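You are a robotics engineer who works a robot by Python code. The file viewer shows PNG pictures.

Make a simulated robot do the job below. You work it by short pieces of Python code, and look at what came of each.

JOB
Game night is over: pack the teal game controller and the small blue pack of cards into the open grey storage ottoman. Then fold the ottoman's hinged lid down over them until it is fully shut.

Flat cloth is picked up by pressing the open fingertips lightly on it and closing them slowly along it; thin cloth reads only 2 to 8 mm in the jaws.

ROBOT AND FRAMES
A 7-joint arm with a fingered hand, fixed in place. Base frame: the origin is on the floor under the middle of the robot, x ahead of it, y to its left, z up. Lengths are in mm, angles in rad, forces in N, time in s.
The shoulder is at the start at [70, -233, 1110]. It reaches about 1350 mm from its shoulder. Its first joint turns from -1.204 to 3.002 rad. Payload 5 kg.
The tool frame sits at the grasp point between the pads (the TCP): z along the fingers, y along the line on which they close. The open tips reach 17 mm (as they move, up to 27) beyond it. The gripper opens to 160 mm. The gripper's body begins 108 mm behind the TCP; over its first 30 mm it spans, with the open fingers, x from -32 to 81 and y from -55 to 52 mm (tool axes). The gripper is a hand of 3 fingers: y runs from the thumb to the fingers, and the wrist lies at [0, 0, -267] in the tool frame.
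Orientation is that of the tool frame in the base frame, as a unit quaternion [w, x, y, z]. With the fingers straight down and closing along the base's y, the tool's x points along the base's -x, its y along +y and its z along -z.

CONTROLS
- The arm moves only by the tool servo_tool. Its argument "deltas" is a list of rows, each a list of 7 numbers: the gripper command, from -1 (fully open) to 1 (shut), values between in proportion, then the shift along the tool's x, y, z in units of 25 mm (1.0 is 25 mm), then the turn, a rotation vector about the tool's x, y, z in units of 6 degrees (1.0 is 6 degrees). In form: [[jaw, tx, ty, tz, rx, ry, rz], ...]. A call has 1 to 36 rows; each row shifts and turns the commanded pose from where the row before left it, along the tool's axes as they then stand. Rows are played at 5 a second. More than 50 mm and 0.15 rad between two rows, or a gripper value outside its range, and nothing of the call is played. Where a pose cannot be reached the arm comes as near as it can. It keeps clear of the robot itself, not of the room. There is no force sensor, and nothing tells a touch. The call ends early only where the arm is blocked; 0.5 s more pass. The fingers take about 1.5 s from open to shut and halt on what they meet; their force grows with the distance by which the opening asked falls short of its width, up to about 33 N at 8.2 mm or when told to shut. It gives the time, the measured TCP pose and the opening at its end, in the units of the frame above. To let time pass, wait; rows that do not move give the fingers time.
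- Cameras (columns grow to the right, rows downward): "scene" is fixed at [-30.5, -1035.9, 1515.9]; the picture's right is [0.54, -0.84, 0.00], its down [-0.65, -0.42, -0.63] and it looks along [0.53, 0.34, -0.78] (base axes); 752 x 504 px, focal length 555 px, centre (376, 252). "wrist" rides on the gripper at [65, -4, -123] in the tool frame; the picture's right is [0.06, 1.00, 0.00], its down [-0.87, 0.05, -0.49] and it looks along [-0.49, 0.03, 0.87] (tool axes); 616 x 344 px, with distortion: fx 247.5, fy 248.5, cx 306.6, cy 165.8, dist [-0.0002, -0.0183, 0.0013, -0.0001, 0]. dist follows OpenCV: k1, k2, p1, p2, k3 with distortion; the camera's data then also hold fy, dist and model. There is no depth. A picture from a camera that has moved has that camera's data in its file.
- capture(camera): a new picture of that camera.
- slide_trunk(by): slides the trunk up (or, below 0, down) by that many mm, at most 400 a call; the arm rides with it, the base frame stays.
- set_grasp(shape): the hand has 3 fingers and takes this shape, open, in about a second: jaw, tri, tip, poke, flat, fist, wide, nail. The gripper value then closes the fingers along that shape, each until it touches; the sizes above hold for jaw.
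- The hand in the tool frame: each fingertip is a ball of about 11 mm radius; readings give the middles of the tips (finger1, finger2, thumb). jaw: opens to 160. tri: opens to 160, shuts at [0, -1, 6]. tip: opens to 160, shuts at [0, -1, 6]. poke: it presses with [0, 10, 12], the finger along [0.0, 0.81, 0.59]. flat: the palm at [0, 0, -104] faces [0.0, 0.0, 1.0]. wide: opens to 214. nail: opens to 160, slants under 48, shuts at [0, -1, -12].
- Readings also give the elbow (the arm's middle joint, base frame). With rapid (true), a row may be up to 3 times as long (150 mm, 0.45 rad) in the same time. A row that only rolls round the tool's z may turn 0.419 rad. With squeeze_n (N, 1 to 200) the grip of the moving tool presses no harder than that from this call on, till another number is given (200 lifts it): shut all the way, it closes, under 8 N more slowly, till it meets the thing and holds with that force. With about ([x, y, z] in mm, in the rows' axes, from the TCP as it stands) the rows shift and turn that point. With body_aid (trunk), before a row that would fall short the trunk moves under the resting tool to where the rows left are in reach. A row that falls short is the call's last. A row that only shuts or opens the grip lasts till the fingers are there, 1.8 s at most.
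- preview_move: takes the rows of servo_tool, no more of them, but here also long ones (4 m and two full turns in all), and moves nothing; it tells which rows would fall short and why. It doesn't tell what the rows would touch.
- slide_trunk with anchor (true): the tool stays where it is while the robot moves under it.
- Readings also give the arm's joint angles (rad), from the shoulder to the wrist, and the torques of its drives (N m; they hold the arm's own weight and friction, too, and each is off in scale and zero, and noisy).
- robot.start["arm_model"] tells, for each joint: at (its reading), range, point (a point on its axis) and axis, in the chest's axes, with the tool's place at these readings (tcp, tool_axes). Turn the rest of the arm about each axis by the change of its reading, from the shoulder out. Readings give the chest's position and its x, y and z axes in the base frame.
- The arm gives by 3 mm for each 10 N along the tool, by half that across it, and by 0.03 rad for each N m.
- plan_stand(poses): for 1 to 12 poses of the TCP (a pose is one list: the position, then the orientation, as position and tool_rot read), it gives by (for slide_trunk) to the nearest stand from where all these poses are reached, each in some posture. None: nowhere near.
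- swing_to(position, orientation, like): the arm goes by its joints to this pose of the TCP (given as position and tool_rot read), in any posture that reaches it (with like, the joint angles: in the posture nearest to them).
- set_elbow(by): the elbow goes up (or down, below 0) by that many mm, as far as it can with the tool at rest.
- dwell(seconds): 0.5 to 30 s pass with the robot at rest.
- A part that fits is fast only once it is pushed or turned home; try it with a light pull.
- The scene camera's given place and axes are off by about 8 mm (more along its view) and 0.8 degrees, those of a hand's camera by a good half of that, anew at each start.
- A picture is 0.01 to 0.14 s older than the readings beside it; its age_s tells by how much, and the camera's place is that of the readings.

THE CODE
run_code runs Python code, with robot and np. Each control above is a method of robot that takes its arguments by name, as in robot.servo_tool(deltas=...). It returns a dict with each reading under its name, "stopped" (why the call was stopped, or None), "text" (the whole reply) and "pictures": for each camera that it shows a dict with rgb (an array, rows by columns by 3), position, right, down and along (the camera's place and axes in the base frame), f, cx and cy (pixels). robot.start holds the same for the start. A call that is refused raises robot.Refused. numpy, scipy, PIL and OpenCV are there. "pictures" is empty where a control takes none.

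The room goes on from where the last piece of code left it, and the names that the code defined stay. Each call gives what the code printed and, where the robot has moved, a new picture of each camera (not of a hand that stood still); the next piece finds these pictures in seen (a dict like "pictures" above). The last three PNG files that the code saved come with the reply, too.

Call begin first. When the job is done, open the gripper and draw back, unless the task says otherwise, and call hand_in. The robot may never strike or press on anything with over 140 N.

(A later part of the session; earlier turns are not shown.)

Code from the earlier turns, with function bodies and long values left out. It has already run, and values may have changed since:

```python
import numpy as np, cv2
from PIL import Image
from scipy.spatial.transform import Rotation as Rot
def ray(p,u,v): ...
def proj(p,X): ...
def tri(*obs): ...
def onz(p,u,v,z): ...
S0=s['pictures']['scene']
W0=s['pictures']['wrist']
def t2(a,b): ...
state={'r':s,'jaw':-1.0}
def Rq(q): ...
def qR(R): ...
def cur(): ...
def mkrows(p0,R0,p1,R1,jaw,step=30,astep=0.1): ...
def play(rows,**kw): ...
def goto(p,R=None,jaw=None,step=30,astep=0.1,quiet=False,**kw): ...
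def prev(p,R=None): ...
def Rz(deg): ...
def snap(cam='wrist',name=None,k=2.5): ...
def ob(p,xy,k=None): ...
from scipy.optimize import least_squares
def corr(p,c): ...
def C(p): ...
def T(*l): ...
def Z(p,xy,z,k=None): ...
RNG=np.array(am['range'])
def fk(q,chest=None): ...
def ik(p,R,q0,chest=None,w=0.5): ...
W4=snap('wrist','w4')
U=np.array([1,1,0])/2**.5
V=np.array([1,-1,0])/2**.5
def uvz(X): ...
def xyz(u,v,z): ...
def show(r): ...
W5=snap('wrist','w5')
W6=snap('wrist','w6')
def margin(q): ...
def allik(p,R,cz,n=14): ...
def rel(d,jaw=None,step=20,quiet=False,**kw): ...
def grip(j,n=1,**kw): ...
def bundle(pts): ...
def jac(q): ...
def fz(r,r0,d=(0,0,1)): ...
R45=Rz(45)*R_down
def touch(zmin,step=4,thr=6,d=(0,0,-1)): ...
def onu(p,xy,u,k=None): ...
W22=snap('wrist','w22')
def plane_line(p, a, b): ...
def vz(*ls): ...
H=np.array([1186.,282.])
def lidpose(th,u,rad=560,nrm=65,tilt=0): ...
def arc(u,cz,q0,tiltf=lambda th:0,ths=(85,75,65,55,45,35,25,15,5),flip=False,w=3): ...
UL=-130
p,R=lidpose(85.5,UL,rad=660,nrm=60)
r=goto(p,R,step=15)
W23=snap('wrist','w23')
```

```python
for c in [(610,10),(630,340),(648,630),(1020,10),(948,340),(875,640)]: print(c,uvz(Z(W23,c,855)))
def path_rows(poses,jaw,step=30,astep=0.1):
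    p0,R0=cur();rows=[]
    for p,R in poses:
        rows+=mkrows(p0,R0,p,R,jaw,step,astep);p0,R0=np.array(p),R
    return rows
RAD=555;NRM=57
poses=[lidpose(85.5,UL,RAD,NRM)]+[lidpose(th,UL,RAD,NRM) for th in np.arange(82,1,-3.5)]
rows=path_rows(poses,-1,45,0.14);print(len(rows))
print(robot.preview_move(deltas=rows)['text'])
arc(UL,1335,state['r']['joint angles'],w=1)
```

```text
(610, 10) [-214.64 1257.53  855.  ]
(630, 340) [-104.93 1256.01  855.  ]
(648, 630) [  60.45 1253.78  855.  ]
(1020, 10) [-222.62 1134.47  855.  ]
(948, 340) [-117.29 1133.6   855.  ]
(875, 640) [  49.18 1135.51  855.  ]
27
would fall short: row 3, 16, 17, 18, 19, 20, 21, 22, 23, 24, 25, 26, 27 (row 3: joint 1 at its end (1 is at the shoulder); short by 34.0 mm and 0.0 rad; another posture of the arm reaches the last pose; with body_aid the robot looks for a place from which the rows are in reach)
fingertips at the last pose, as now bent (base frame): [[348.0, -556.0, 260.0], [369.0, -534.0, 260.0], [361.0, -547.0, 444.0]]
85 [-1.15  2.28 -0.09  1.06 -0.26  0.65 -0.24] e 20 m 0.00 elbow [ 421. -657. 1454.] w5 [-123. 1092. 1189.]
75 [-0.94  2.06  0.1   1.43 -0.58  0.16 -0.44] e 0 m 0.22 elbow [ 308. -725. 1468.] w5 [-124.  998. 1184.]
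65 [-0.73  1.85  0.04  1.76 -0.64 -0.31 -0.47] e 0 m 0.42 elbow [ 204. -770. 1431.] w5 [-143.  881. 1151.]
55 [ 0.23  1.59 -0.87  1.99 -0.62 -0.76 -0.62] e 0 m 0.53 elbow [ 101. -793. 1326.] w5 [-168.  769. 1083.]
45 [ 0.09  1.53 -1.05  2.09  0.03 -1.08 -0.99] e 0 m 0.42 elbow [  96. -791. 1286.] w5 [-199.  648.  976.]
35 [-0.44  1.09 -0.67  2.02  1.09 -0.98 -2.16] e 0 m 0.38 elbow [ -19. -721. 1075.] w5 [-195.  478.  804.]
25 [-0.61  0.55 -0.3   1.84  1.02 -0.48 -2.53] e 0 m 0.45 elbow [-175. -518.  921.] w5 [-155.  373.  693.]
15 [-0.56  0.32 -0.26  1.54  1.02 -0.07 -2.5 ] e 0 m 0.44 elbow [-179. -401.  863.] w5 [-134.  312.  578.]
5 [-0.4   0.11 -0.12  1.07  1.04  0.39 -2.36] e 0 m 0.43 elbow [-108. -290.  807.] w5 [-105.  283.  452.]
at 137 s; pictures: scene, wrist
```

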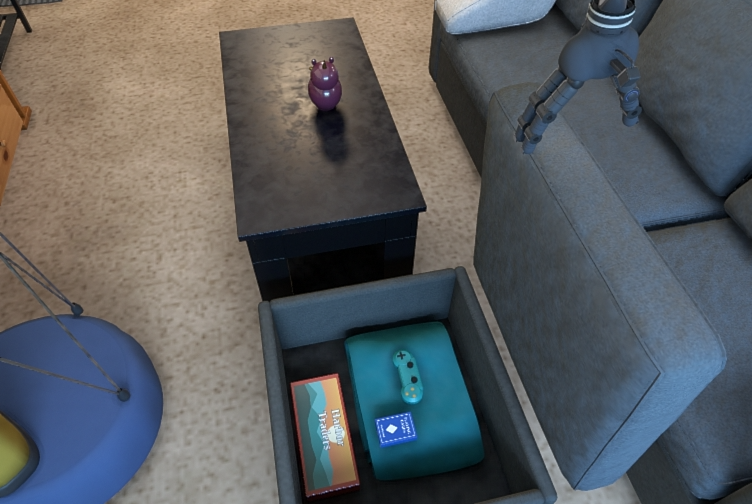

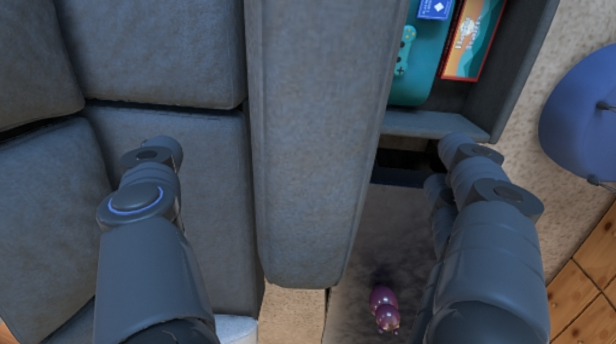

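```python
NRM=54
def lidpose(th,u,rad=555,nrm=54,tilt=0,sw=0):
    t=np.radians(th);a=np.array([-np.cos(t),np.sin(t)]);n=np.array([np.sin(t),np.cos(t)])
    c=H+a*rad+n*nrm
    R=Rot.from_rotvec(U*np.radians(-(90-th-tilt)))*R45*Rot.from_euler('y',sw,degrees=True)
    return xyz(u,c[0],c[1]),R
def ikc(p,R,q0,ch,w=2,k=6):
    mid=RNG.mean(1);half=(RNG[:,1]-RNG[:,0])/2
    def res(q):
        pp,RR,_=fk(q,ch)
        return np.r_[pp-p,300*(R.inv()*RR).as_rotvec(),w*((q-mid)/half)**5,k*(q-q0)]
    sol=least_squares(res,np.clip(q0,RNG[:,0]+1e-3,RNG[:,1]-1e-3),bounds=(RNG[:,0],RNG[:,1]))
    return sol.x,np.linalg.norm(sol.fun[:6])
for cz in (1335,1500):
  for u in (-130,):
    p,R=lidpose(85.5,u,rad=650)
    print(cz,u)
    for o in allik(p,R,cz,16): print('   ',*o)
for cz in (1335,1500):
    print('backward',cz)
    q=np.array([-0.4,0.11,-0.12,1.07,1.04,0.39,-2.36]);ch=np.array([4,-4,cz])
    for th in range(5,86,10):
        p,R=lidpose(th,-130);q,e=ikc(p,R,q,ch);print(th,q,'e %.0f m %.2f'%(e,margin(q)),'elbow',fk(q,ch)[2][3].round())
```

```text
1335 -130
    [-1.05, 2.24, 0.05, 1.03, -0.6, 0.71, -0.48] 0.1 [ 394. -670. 1481.] [ 712. -855. 1267.]
    [1.78, 0.53, 2.13, 0.91, 1.06, 0.49, 0.82] 0.4 [ 536. -540. 1417.] [ 685. -915. 1281.]
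    [0.84, 0.57, 0.83, 0.98, -0.84, -1.97, -2.51] 0.04 [ 430. -558. 1052.] [ 650. -907. 1158.]
    [0.74, 0.7, 0.25, 0.98, 0.83, -1.97, 2.48] 0.04 [ 387. -600. 1051.] [ 726. -834. 1159.]
1500 -130
    [1.36, 1.03, -1.84, 0.65, -1.13, 0.25, -1.07] 0.34 [ 383. -694. 1427.] [ 736. -890. 1290.]
    [0.8, 0.56, 0.48, 0.7, 1.05, -1.56, 2.16] 0.42 [ 433. -544. 1204.] [ 753. -825. 1197.]
    [1.43, 0.56, 2.08, 0.64, 1.14, 0.23, 1.05] 0.33 [ 523. -559. 1424.] [ 708. -919. 1291.]
    [0.71, 0.68, 0.62, 0.69, -1.06, -1.55, -2.18] 0.41 [ 373. -604. 1206.] [ 641. -934. 1198.]
backward 1335
5 [-0.37  0.1  -0.11  1.02  1.04  0.41 -2.34] e 0 m 0.43 elbow [ -94. -286.  802.]
15 [-0.56  0.23 -0.14  1.52  0.91  0.01 -2.54] e 0 m 0.46 elbow [-185. -358.  853.]
25 [-0.64  0.35 -0.08  1.83  0.81 -0.37 -2.62] e 0 m 0.38 elbow [-211. -424.  891.]
35 [-0.65  0.48  0.04  2.02  0.63 -0.76 -2.56] e 0 m 0.45 elbow [-197. -495.  919.]
45 [-0.54  0.45  0.37  2.08 -0.03 -1.07 -2.27] e 1 m 0.43 elbow [-154. -492.  893.]
55 [ 0.04  0.06  0.9   1.99 -0.55 -1.44 -2.69] e 1 m 0.31 elbow [ 120. -296.  780.]
65 [ 0.31  0.17  0.95  1.78 -0.59 -1.69 -2.78] e 0 m 0.23 elbow [ 260. -360.  822.]
75 [ 0.49  0.35  0.89  1.45 -0.58 -1.81 -2.75] e 0 m 0.20 elbow [ 337. -455.  894.]
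85 [ 0.7   0.57  0.72  0.96 -0.53 -1.77 -2.73] e 0 m 0.23 elbow [ 389. -557. 1005.]
backward 1500
5 [ 0.04  0.05  0.74  0.16  0.13  1.21 -3.  ] e 18 m 0.00 elbow [ 125. -287.  944.]
15 [-0.27 -0.16  0.62  1.04  0.17  0.56 -2.98] e 0 m 0.02 elbow [ -44. -168.  955.]
25 [-0.38 -0.16  0.54  1.44  0.17  0.08 -2.97] e 0 m 0.03 elbow [-105. -163.  972.]
35 [-0.4  -0.08  0.52  1.68  0.16 -0.37 -2.93] e 0 m 0.07 elbow [-114. -206.  972.]
45 [-0.33  0.05  0.54  1.78  0.06 -0.77 -2.84] e 0 m 0.17 elbow [ -79. -280.  962.]
55 [-0.15  0.13  0.68  1.75 -0.2  -1.1  -2.75] e 0 m 0.25 elbow [  22. -331.  950.]
65 [ 0.11  0.21  0.8   1.58 -0.37 -1.36 -2.77] e 0 m 0.23 elbow [ 160. -379.  966.]
75 [ 0.34  0.37  0.78  1.27 -0.43 -1.5  -2.77] e 0 m 0.23 elbow [ 268. -463. 1028.]
85 [ 0.62  0.59  0.61  0.71 -0.38 -1.45 -2.8 ] e 0 m 0.20 elbow [ 363. -565. 1155.]
at 137 s; pictures: none, as the robot has not moved
```

```python
r=robot.slide_trunk(by=100);state['r']=r;show(r);print(r['chest position'])
p,R=lidpose(85.5,UL,rad=720)
p=p-V*80
ch=np.array(r['chest position'])
q,e=ikc(p,R,np.array([0.7,0.62,0.65,0.9,-0.9,-1.8,-2.3]),ch);print(q,e,uvz(p))
q0=np.array(state['r']['joint angles'])
for t in np.linspace(0,1,9):
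    pp,RR,J=fk(q0+(q-q0)*t);print(round(t,2),uvz(pp).round(),'elbow',uvz(J[3]).round(),'wrist',uvz(J[4]).round())
```

```text
t 139.1 pos [753.8, -935.3, 1041.4] rot [0.016, -0.383, 0.923, -0.035] gap 159.6 stopped None
   q [-1.025, 2.21, 0.14, 1.033, -0.737, 0.665, -0.578] elbow [376.5, -682.2, 1582.1] tau [34.16, 36.3, 10.54, -19.76, 0.54, -0.13, -0.01]
   uvz [-128.34 1194.37 1041.4 ]
[6.0, -9.7, 1437.2]
[ 0.57  0.45  0.75  1.38 -0.23 -2.01 -3.  ] 7.1851451408203655 [-130.   1103.34 1004.02]
0.0 [-128. 1194. 1058.] elbow [-212.  754. 1586.] wrist [ -95. 1115. 1393.]
0.12 [-198. 1273. 1121.] elbow [-335.  720. 1575.] wrist [-212. 1102. 1434.]
0.25 [-273. 1326. 1177.] elbow [-431.  678. 1520.] wrist [-307. 1077. 1436.]
0.38 [-352. 1347. 1211.] elbow [-489.  640. 1429.] wrist [-371. 1049. 1407.]
0.5 [-418. 1335. 1206.] elbow [-499.  613. 1319.] wrist [-398. 1025. 1357.]
0.62 [-445. 1298. 1158.] elbow [-458.  601. 1208.] wrist [-385. 1010. 1301.]
0.75 [-408. 1245. 1084.] elbow [-371.  602. 1115.] wrist [-335. 1004. 1251.]
0.88 [-297. 1182. 1019.] elbow [-246.  610. 1056.] wrist [-251. 1003. 1221.]
1.0 [-130. 1107. 1001.] elbow [ -99.  617. 1040.] wrist [-141. 1001. 1218.]
at 139 s; pictures: scene, wrist
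```

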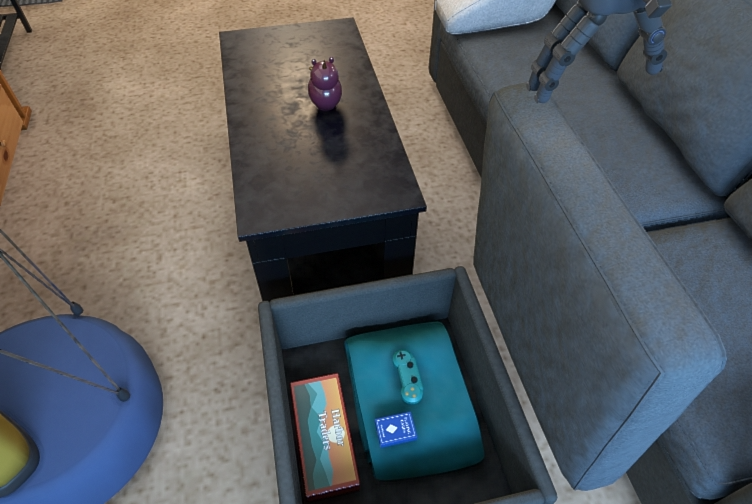

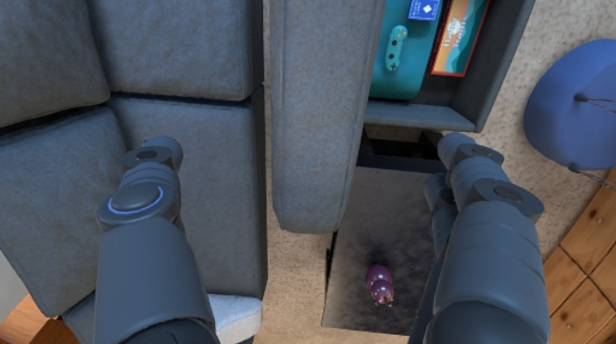

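```python
_,R=lidpose(62,UL)
p=xyz(UL,1120,1030)
q,e=ikc(p,R,np.array([0.6,0.5,0.7,1.3,-0.6,-1.7,-2.6]),ch);print(q,e,uvz(p))
for t in np.linspace(0,1,9):
    pp,RR,J=fk(q0+(q-q0)*t);print(round(t,2),uvz(pp).round(),'elbow',uvz(J[3]).round(),'wrist',uvz(J[4]).round())
try:
    r=robot.swing_to(position=p.tolist(),orientation=qR(R),like=q.tolist());state['r']=r;show(r);print(r['chest position'])
    poses=[lidpose(85.5,UL,660),lidpose(85.5,UL)]+[lidpose(th,UL) for th in np.arange(82,1,-3.5)]
    rows=path_rows(poses,-1,45,0.14);print(len(rows))
    print(robot.preview_move(deltas=rows)['text'])
except robot.Refused as ex: print('refused',ex)
```

```text
[ 0.51  0.35  0.9   1.6  -0.69 -1.74 -2.68] 0.08739941465462359 [-130. 1120. 1030.]
0.0 [-128. 1194. 1058.] elbow [-212.  754. 1586.] wrist [ -95. 1115. 1393.]
0.12 [-192. 1243. 1099.] elbow [-339.  719. 1570.] wrist [-207. 1096. 1423.]
0.25 [-246. 1275. 1130.] elbow [-438.  675. 1509.] wrist [-294. 1066. 1421.]
0.38 [-290. 1289. 1150.] elbow [-495.  633. 1412.] wrist [-350. 1033. 1395.]
0.5 [-322. 1286. 1153.] elbow [-503.  601. 1295.] wrist [-375. 1003. 1353.]
0.62 [-331. 1267. 1134.] elbow [-457.  582. 1178.] wrist [-367.  978. 1306.]
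0.75 [-307. 1232. 1099.] elbow [-363.  576. 1081.] wrist [-328.  960. 1261.]
0.88 [-240. 1183. 1057.] elbow [-231.  575. 1018.] wrist [-261.  944. 1228.]
1.0 [-130. 1120. 1030.] elbow [ -77.  571. 1001.] wrist [-171.  929. 1212.]
t 148.1 pos [700.0, -884.6, 1029.9] rot [0.09, -0.37, 0.897, -0.223] gap 159.6 stopped None
   q [0.532, 0.351, 0.902, 1.607, -0.74, -1.761, -2.641] elbow [353.2, -455.4, 1001.5] tau [28.26, 41.28, -5.72, 20.51, 0.65, 0.28, 0.01]
   uvz [-130.53 1120.48 1029.9 ]
[5.2, -7.6, 1436.6]
30
would fall short: row 30 (row 30: the arm is stretched; short by 6.0 mm and 0.017 rad; the last pose is in reach with the trunk moved by -100.0 mm; with body_aid the robot looks for a place from which the rows are in reach)
fingertips at the last pose, as now bent (base frame): [[349.0, -552.0, 258.0], [370.0, -531.0, 258.0], [362.0, -544.0, 442.0]]
at 148 s; pictures: scene, wrist
```

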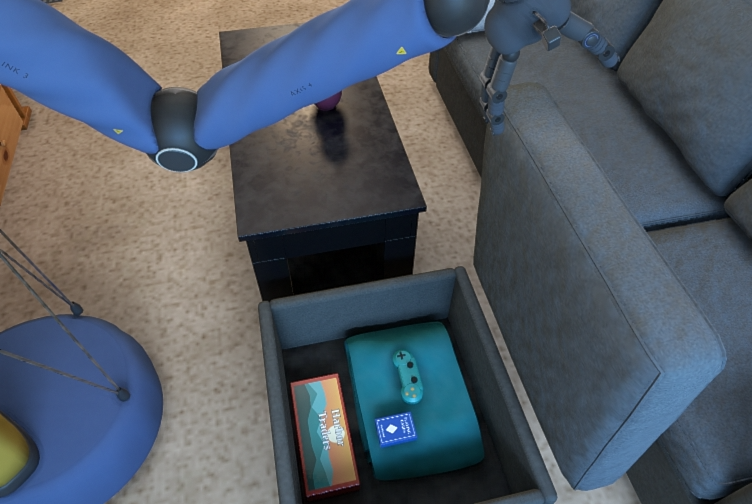

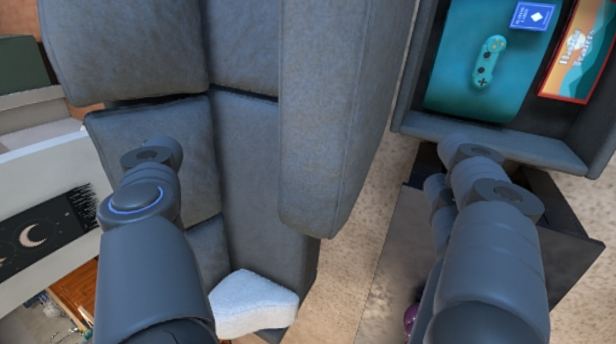

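```python
r=robot.slide_trunk(by=-45);state['r']=r;show(r)
p,R=lidpose(85.5,UL,660)
r=goto(p,R,step=15,astep=0.06);print(r['chest position'])
r=goto(p,R)
cmd={'p':p.copy(),'R':R}
def cgo(poses,jaw=None,step=12,astep=0.04,quiet=False,**kw):
    if jaw is None: jaw=state['jaw']
    state['jaw']=jaw;rows=[];p0,R0=cmd['p'],cmd['R']
    for p,R in poses:
        rows+=mkrows(p0,R0,p,R,jaw,step,astep);p0,R0=np.array(p,float),R
    r=play(rows,**kw)
    cmd['p'],cmd['R']=p0,R0
    pm,Rm=cur()
    bad=r['stopped'] or 'out of reach' in r['text']
    if not quiet or bad: show(r)
    print('   err uvz',uvz(pm-p0).round(1),'rot err deg',np.degrees((R0.inv()*Rm).as_rotvec()).round(1),'tips',r['fingertips'])
    if bad: cmd['p'],cmd['R']=pm,Rm
    return r
r=cgo([lidpose(85.5,UL,600)])
W24=snap('wrist','w24')
```

```text
t 149.3 pos [699.3, -884.6, 985.5] rot [0.091, -0.37, 0.897, -0.223] gap 159.6 stopped None
   q [0.532, 0.351, 0.901, 1.609, -0.73, -1.761, -2.651] elbow [352.9, -452.8, 959.2] tau [27.83, 43.18, -5.98, 20.09, 0.75, 0.49, 0.05]
   uvz [-131.03 1119.99  985.5 ]
t 151.1 pos [748.1, -931.6, 944.2] rot [0.014, -0.384, 0.923, -0.034] gap 159.6 stopped None
   q [0.757, 0.553, 0.775, 1.037, -0.651, -1.906, -2.653] elbow [409.2, -549.9, 1072.7] tau [33.91, 42.99, -5.56, 22.41, 0.36, -0.03, 0.01]
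   uvz [-129.75 1187.73  944.2 ]
[5.4, -8.9, 1391.8]
t 151.4 pos [748.0, -931.2, 944.0] rot [0.015, -0.383, 0.923, -0.037] gap 159.6 stopped None
   q [0.752, 0.55, 0.775, 1.044, -0.653, -1.902, -2.651] elbow [407.5, -549.2, 1071.3] tau [33.83, 46.73, -4.42, 22.47, 0.44, 0.11, 0.04]
   uvz [-129.54 1187.37  944.  ]
t 153.0 pos [751.2, -935.6, 883.7] rot [0.015, -0.383, 0.923, -0.037] gap 159.6 stopped None
   q [0.707, 0.571, 0.74, 0.96, -0.653, -1.782, -2.621] elbow [385.2, -557.3, 1064.5] tau [32.82, 49.54, -2.91, 23.52, 0.4, -0.03, 0.05]
   uvz [-130.39 1192.75  883.7 ]
   err uvz [-0.4 -0.  -0.7] rot err deg [ 0.1  0.  -0.1] tips [[15.6, 91.1, 5.5], [-15.4, 90.8, 6.0], [-0.1, -92.3, 4.5]]
at 153 s; pictures: scene, wrist, w24.png
```

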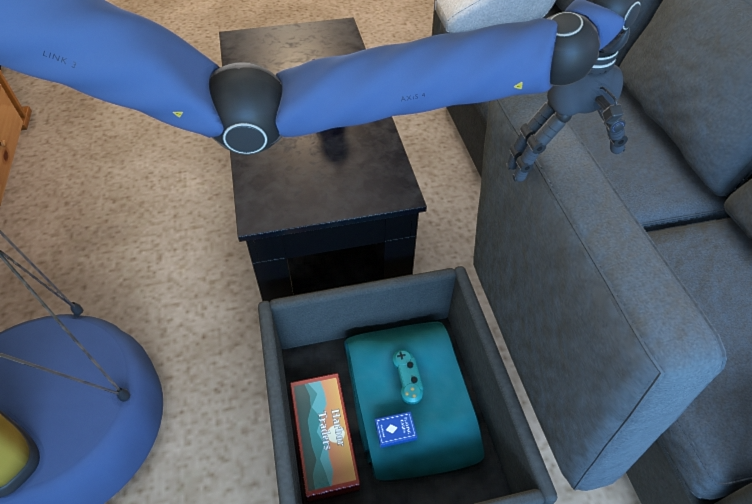

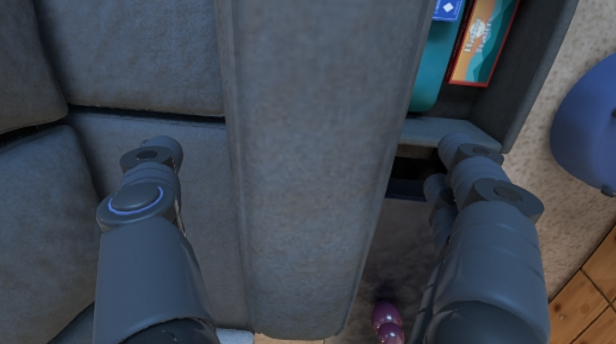

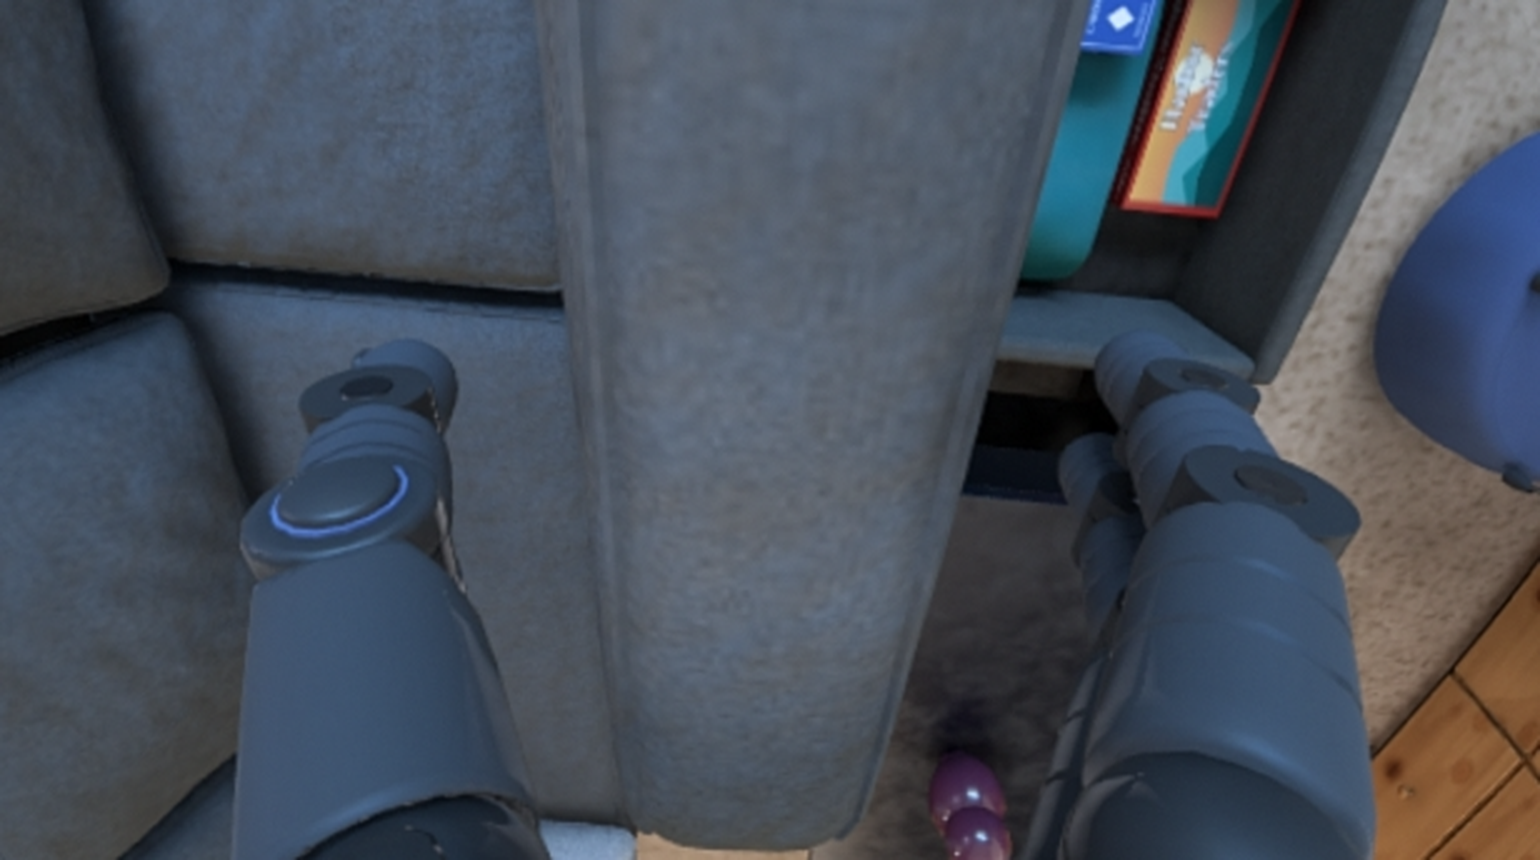

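```python
print('inner sil',*vz((W24,(1078,10),(905,660)),(W23,(1020,10),(875,640))))
print('outer sil',*vz((W24,(536,10),(612,760)),(W23,(610,10),(648,630))))
r0=state['r']
for rad in (585,570,560,552):
    r=cgo([lidpose(85.5,UL,rad)],quiet=True,step=8);f=fz(r,r0);print(rad,uvz(r['position']),'Fz %.1f'%f,r['joint torques'])
    if f>8: break
W25=snap('wrist','w25');S25=snap('scene','s25',2)
```

```text
inner sil [1130.14  835.7 ] [0.3, 0.3, 0.6, 0.5]
outer sil [1256.    853.18] [0.7, 1.0, 2.0, 1.6]
   err uvz [ 0.2 -0.6 -2.2] rot err deg [ 0.1  0.  -0.1] tips [[15.6, 91.1, 5.5], [-15.4, 90.8, 6.0], [-0.1, -92.3, 4.5]]
585 [-129.75 1193.38  867.2 ] Fz 0.4 [32.93, 48.98, -1.05, 23.23, 0.34, -0.02, 0.17]
   err uvz [ 1.2 -0.2 -0.7] rot err deg [ 0.1  0.  -0.1] tips [[15.6, 91.1, 5.5], [-15.4, 90.8, 6.0], [-0.1, -92.3, 4.5]]
570 [-128.76 1194.94  853.8 ] Fz 0.3 [32.96, 49.18, -0.58, 23.11, 0.57, 0.02, 0.12]
   err uvz [1.2 1.6 0.3] rot err deg [ 0.2  0.1 -0.2] tips [[15.6, 91.1, 5.5], [-15.4, 90.8, 6.0], [-0.1, -92.3, 4.5]]
560 [-128.76 1197.49  844.8 ] Fz 0.6 [32.49, 48.51, -0.52, 23.85, 0.41, -0.17, -0.16]
   err uvz [ 0.6  1.  -1. ] rot err deg [ 0.2  0.1 -0.2] tips [[15.6, 91.1, 5.5], [-15.4, 90.8, 6.0], [-0.1, -92.3, 4.5]]
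552 [-129.4  1197.56  835.5 ] Fz 0.3 [32.08, 49.54, -0.19, 23.77, 0.26, 0.13, -0.06]
at 157 s; pictures: scene, wrist, w25.png, s25.png
```

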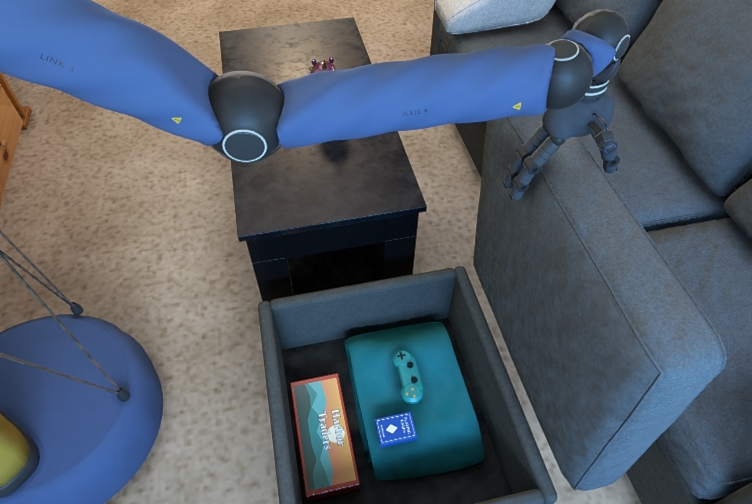

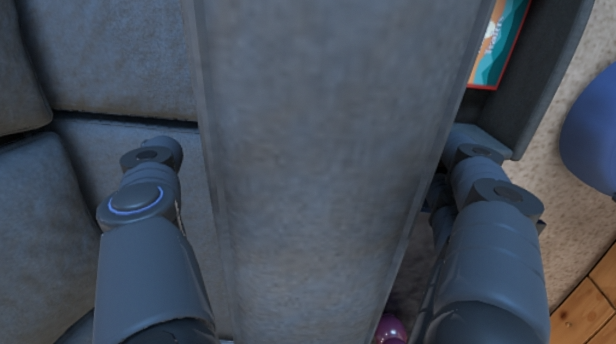

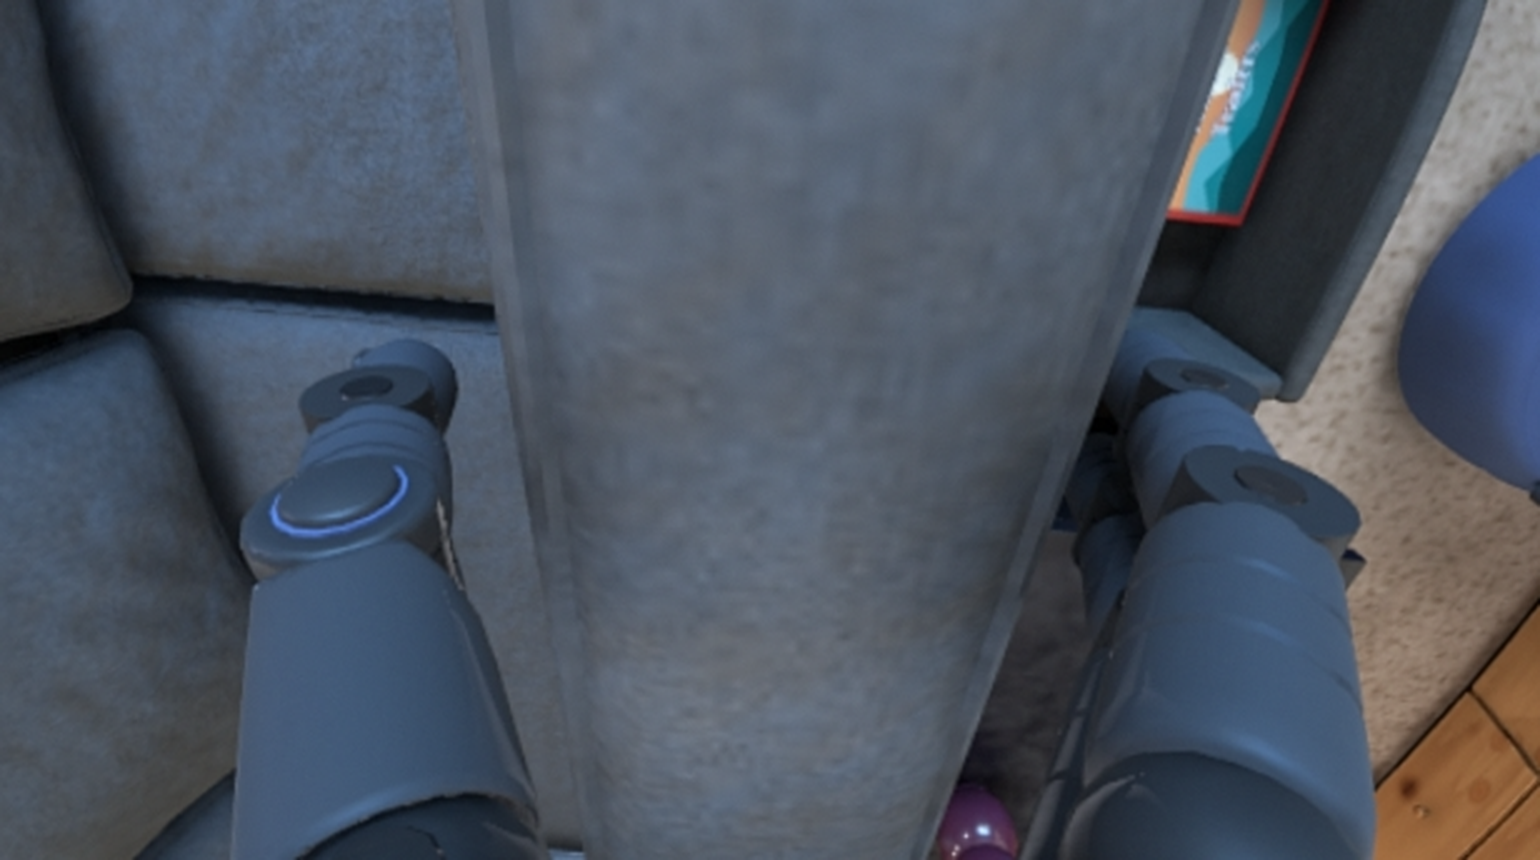

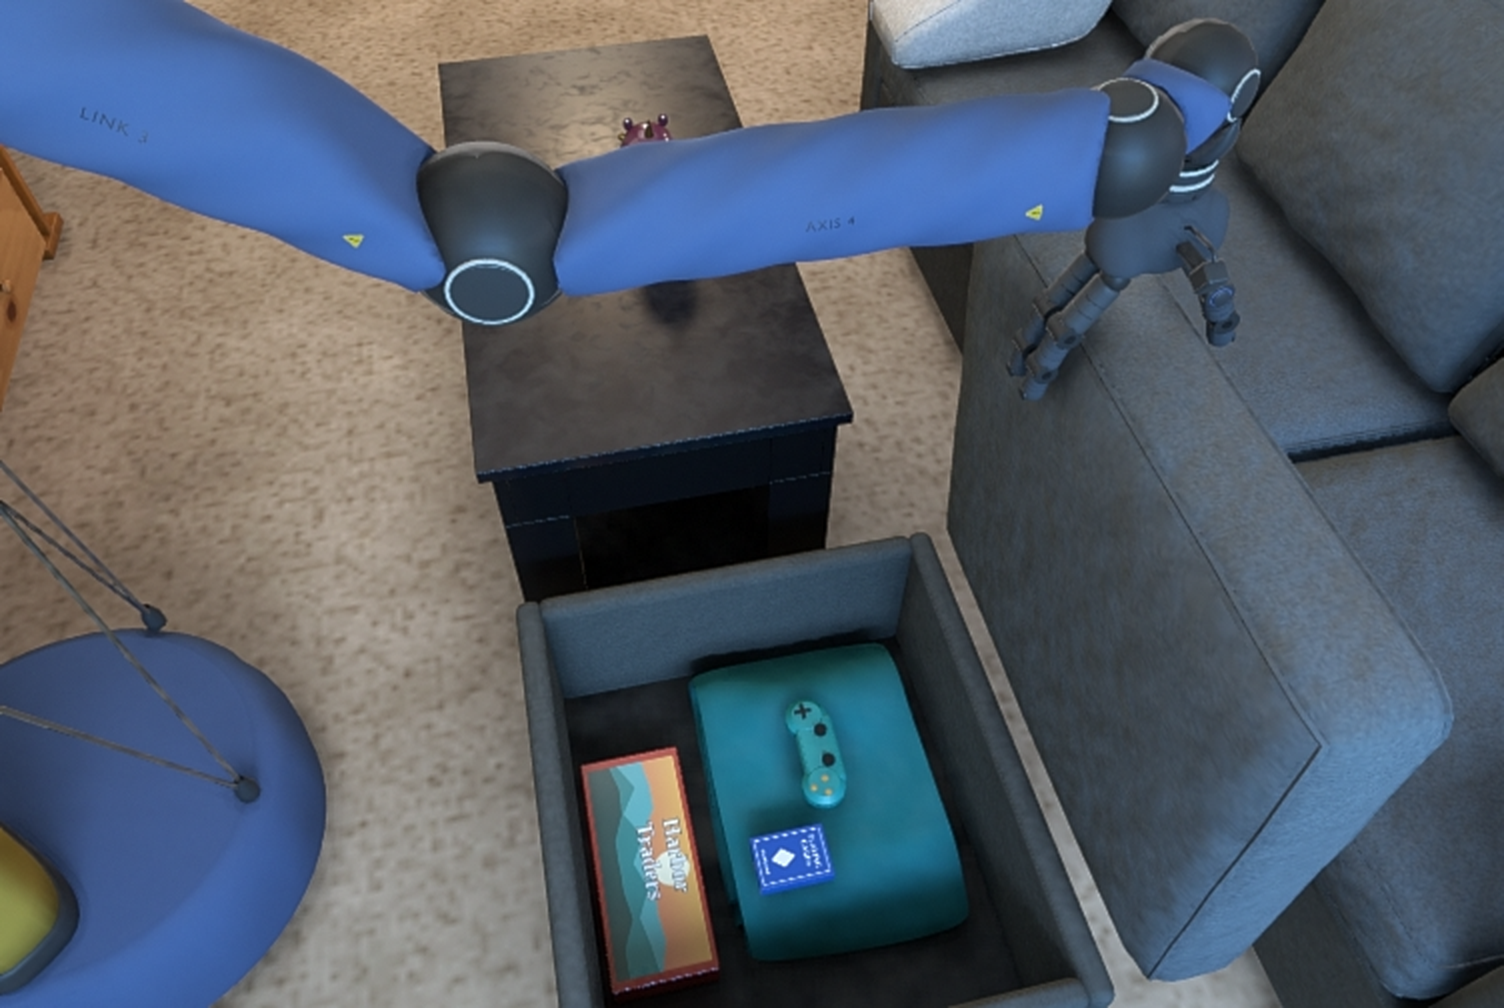

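```python
RAD=546
r=cgo([lidpose(85.5,UL,RAD,52)],quiet=True,step=8)
r=grip(-0.8,squeeze_n=200)
r0=state['r']
def nvec(th): t=np.radians(th);return V*np.sin(t)+np.array([0,0,np.cos(t)])
for th in (84,82.5,81,79.5,78):
    r=cgo([lidpose(th,UL,RAD,52)],quiet=True,step=6);f=fz(r,r0,nvec(th));print(th,uvz(r['position']),'Fn %.1f'%f,r['joint torques'],r['finger_gap'])
    if abs(f)>45: break
W26=snap('wrist','w26');S26=snap('scene','s26',2)
```

```text
err uvz [1.7 2.4 0.5] rot err deg [ 0.2  0.1 -0.1] tips [[15.6, 91.1, 5.5], [-15.4, 90.8, 6.0], [-0.1, -92.3, 4.5]]
t 158.6 pos [755.9, -937.2, 830.8] rot [0.015, -0.383, 0.923, -0.038] gap 141.6 stopped None
   q [0.674, 0.59, 0.695, 0.876, -0.644, -1.669, -2.599] elbow [376.1, -563.8, 1055.2] tau [32.5, 49.95, -0.66, 22.73, 0.51, 0.06, 0.0]
   uvz [-128.2 1197.2  830.8]
   tips [[14.7, 81.3, 7.4], [-15.1, 81.5, 6.8], [-0.3, -82.4, 5.1]]
   err uvz [2.6 1.1 0.2] rot err deg [ 0.2 -0.  -0.2] tips [[15.2, 81.1, 6.3], [-14.8, 82.2, 5.5], [0.1, -86.3, 4.1]]
84 [-127.42 1181.72  830.6 ] Fn 3.7 [30.36, 48.32, 0.0, 22.88, 0.48, -0.48, -0.04] 143.6
   err uvz [1.5 1.2 0.5] rot err deg [ 0.7 -0.1  0.1] tips [[15.2, 81.1, 6.3], [-14.8, 82.2, 5.5], [0.0, -83.8, 5.9]]
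82.5 [-128.48 1167.5   830.6 ] Fn 6.6 [28.68, 47.71, -1.3, 20.72, 0.77, -0.2, 0.23] 143.9
   err uvz [0.8 0.4 0.1] rot err deg [0.6 0.2 0. ] tips [[15.2, 81.1, 6.3], [-14.8, 82.2, 5.5], [0.0, -83.8, 5.9]]
81 [-129.19 1152.37  829.5 ] Fn 8.5 [28.18, 46.64, -1.41, 19.3, 0.59, -0.33, -0.02] 143.6
   err uvz [ 2.1 -0.7  0.3] rot err deg [0.3 0.  0.3] tips [[15.2, 81.1, 6.3], [-14.8, 82.2, 5.5], [0.7, -83.8, 4.3]]
79.5 [-127.92 1136.96  828.6 ] Fn 4.8 [29.52, 47.88, -3.54, 21.62, 0.52, 0.08, -0.12] 143.4
   err uvz [2.1 1.7 0.6] rot err deg [ 0.5  0.1 -0.1] tips [[15.2, 81.1, 6.3], [-14.8, 82.2, 5.5], [-0.1, -84.3, 5.4]]
78 [-127.92 1125.08  827.5 ] Fn 6.7 [27.73, 46.94, -3.13, 22.44, 0.61, 0.04, 0.11] 143.9
at 164 s; pictures: scene, wrist, w26.png, s26.png
```

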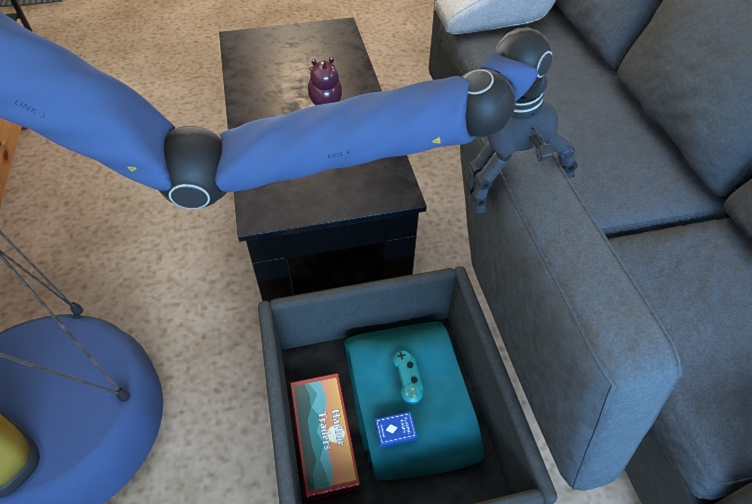

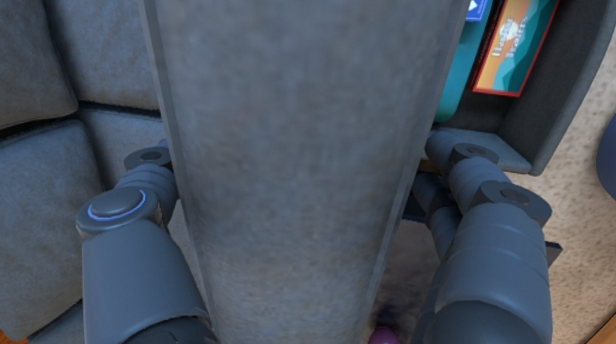

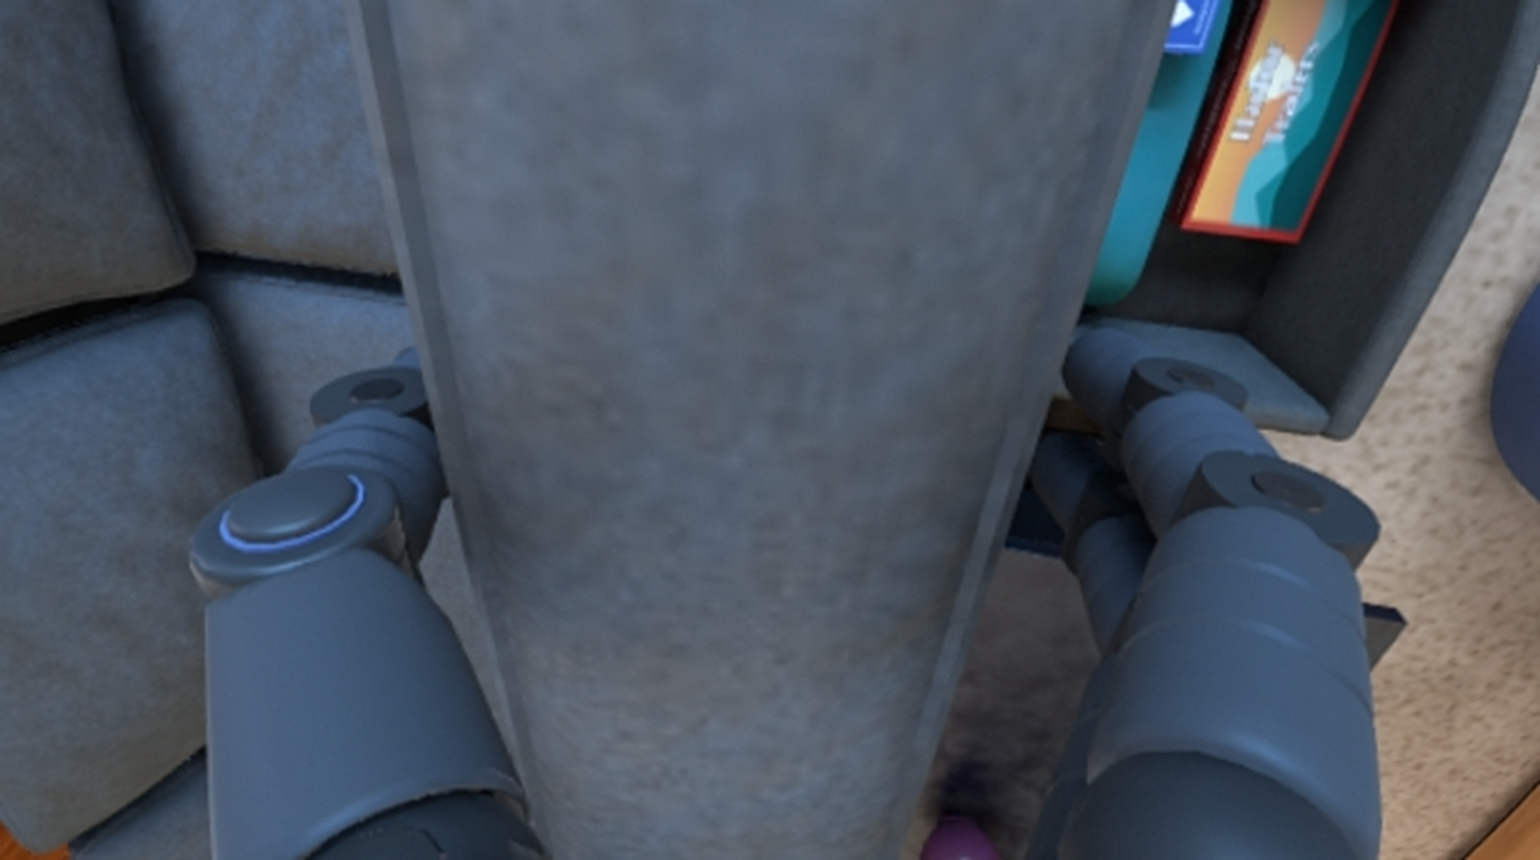

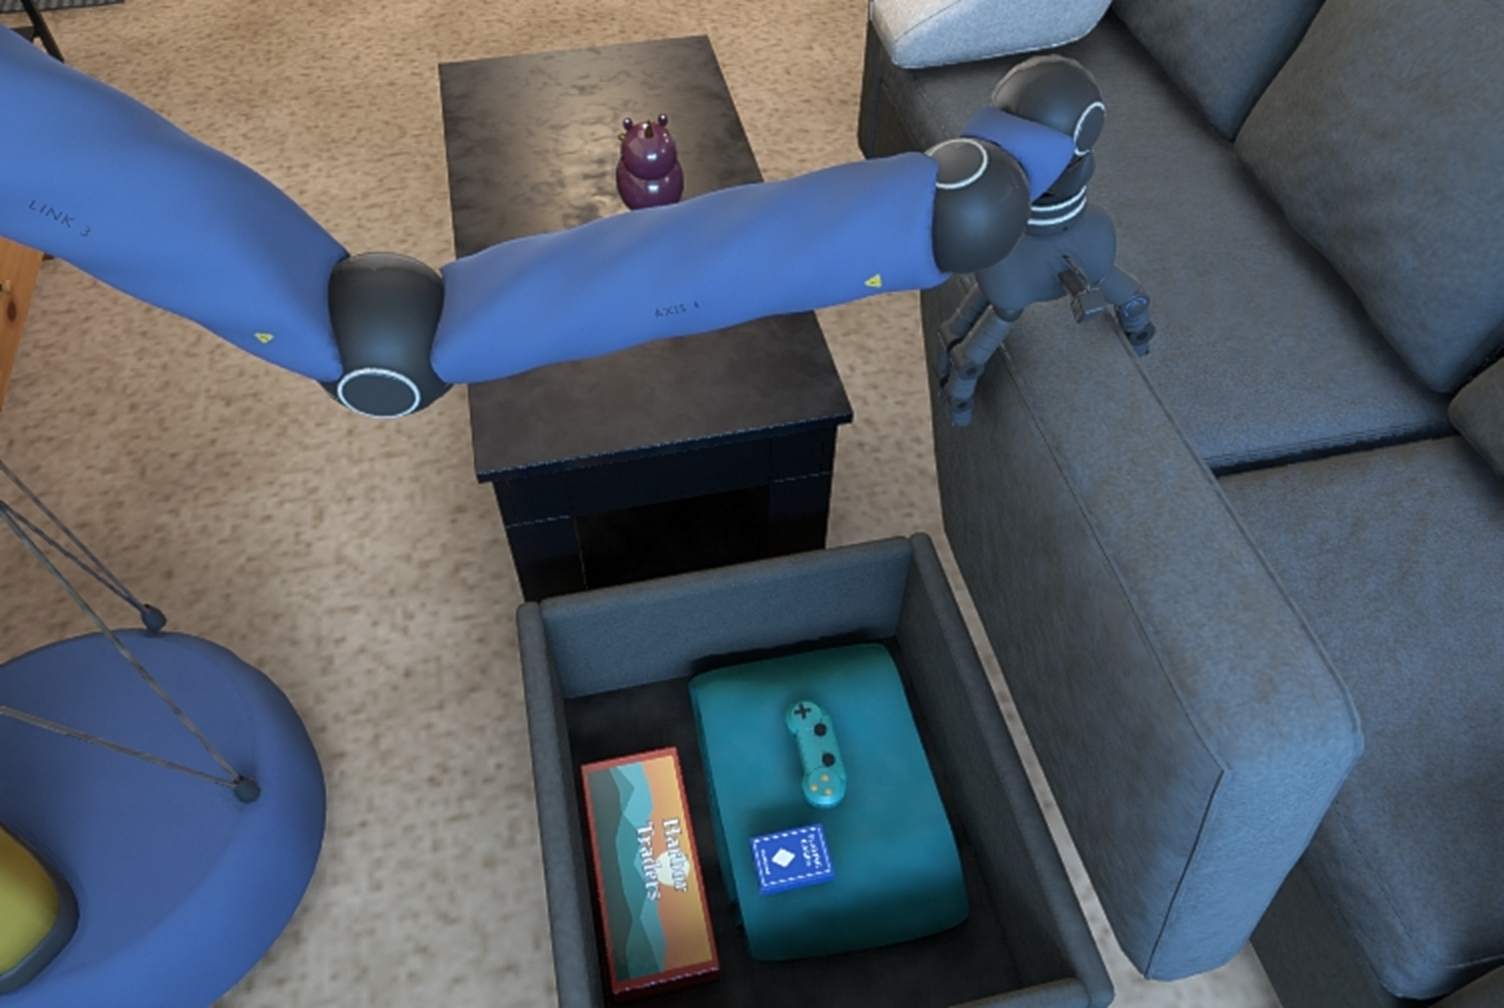

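```python
def arcgo(t0,t1,dt=1.0,**kw):
    n=int(np.ceil(abs(t1-t0)/dt))
    return cgo([lidpose(t,UL,RAD,NR) for t in np.linspace(t0,t1,n+1)[1:]],step=15,**kw)
NR=52
ims=[]
for a,b in ((78,72),(72,66),(66,60)):
    r=arcgo(a,b);ims.append(snap('wrist')['rgb'])
Image.fromarray(np.vstack(ims)).save('seq.png')
S27=snap('scene','s27',2)
```

```text
t 165.4 pos [662.4, -845.8, 816.8] rot [0.063, -0.377, 0.912, -0.147] gap 144.3 stopped None
   q [0.375, 0.297, 0.904, 1.513, -0.691, -1.672, -2.63] elbow [285.2, -423.0, 909.7] tau [26.44, 44.0, -2.63, 22.88, 0.81, 0.61, -0.05]
   uvz [-129.68 1066.46  816.8 ]
   err uvz [ 0.3 -0.3 -0.5] rot err deg [ 0.4 -0.2  0.1] tips [[15.3, 84.2, 5.8], [-14.5, 83.4, 6.3], [0.8, -84.9, 4.7]]
t 167.1 pos [624.3, -806.2, 800.9] rot [0.081, -0.375, 0.903, -0.193] gap 144.3 stopped None
   q [0.25, 0.211, 0.915, 1.684, -0.71, -1.58, -2.595] elbow [226.5, -379.4, 873.9] tau [22.42, 38.57, -0.44, 23.15, 0.61, 0.99, -0.05]
   uvz [-128.62 1011.52  800.9 ]
   err uvz [ 1.4  0.1 -1. ] rot err deg [ 0.2 -0.1 -0.1] tips [[15.3, 84.2, 5.8], [-14.5, 83.4, 6.3], [0.8, -84.9, 4.7]]
t 168.9 pos [586.2, -767.3, 778.8] rot [0.098, -0.372, 0.892, -0.238] gap 144.2 stopped None
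   q [0.079, 0.162, 0.864, 1.82, -0.684, -1.438, -2.522] elbow [136.6, -350.8, 845.9] tau [17.93, 36.5, 0.81, 24.35, 1.09, 1.51, 0.08]
   uvz [-128.06  957.07  778.8 ]
   err uvz [ 1.9 -1.  -2. ] rot err deg [-0.2 -0.  -0.3] tips [[15.5, 83.2, 7.4], [-14.0, 81.6, 5.2], [0.8, -84.9, 4.7]]
at 169 s; pictures: scene, wrist, seq.png, s27.png
```

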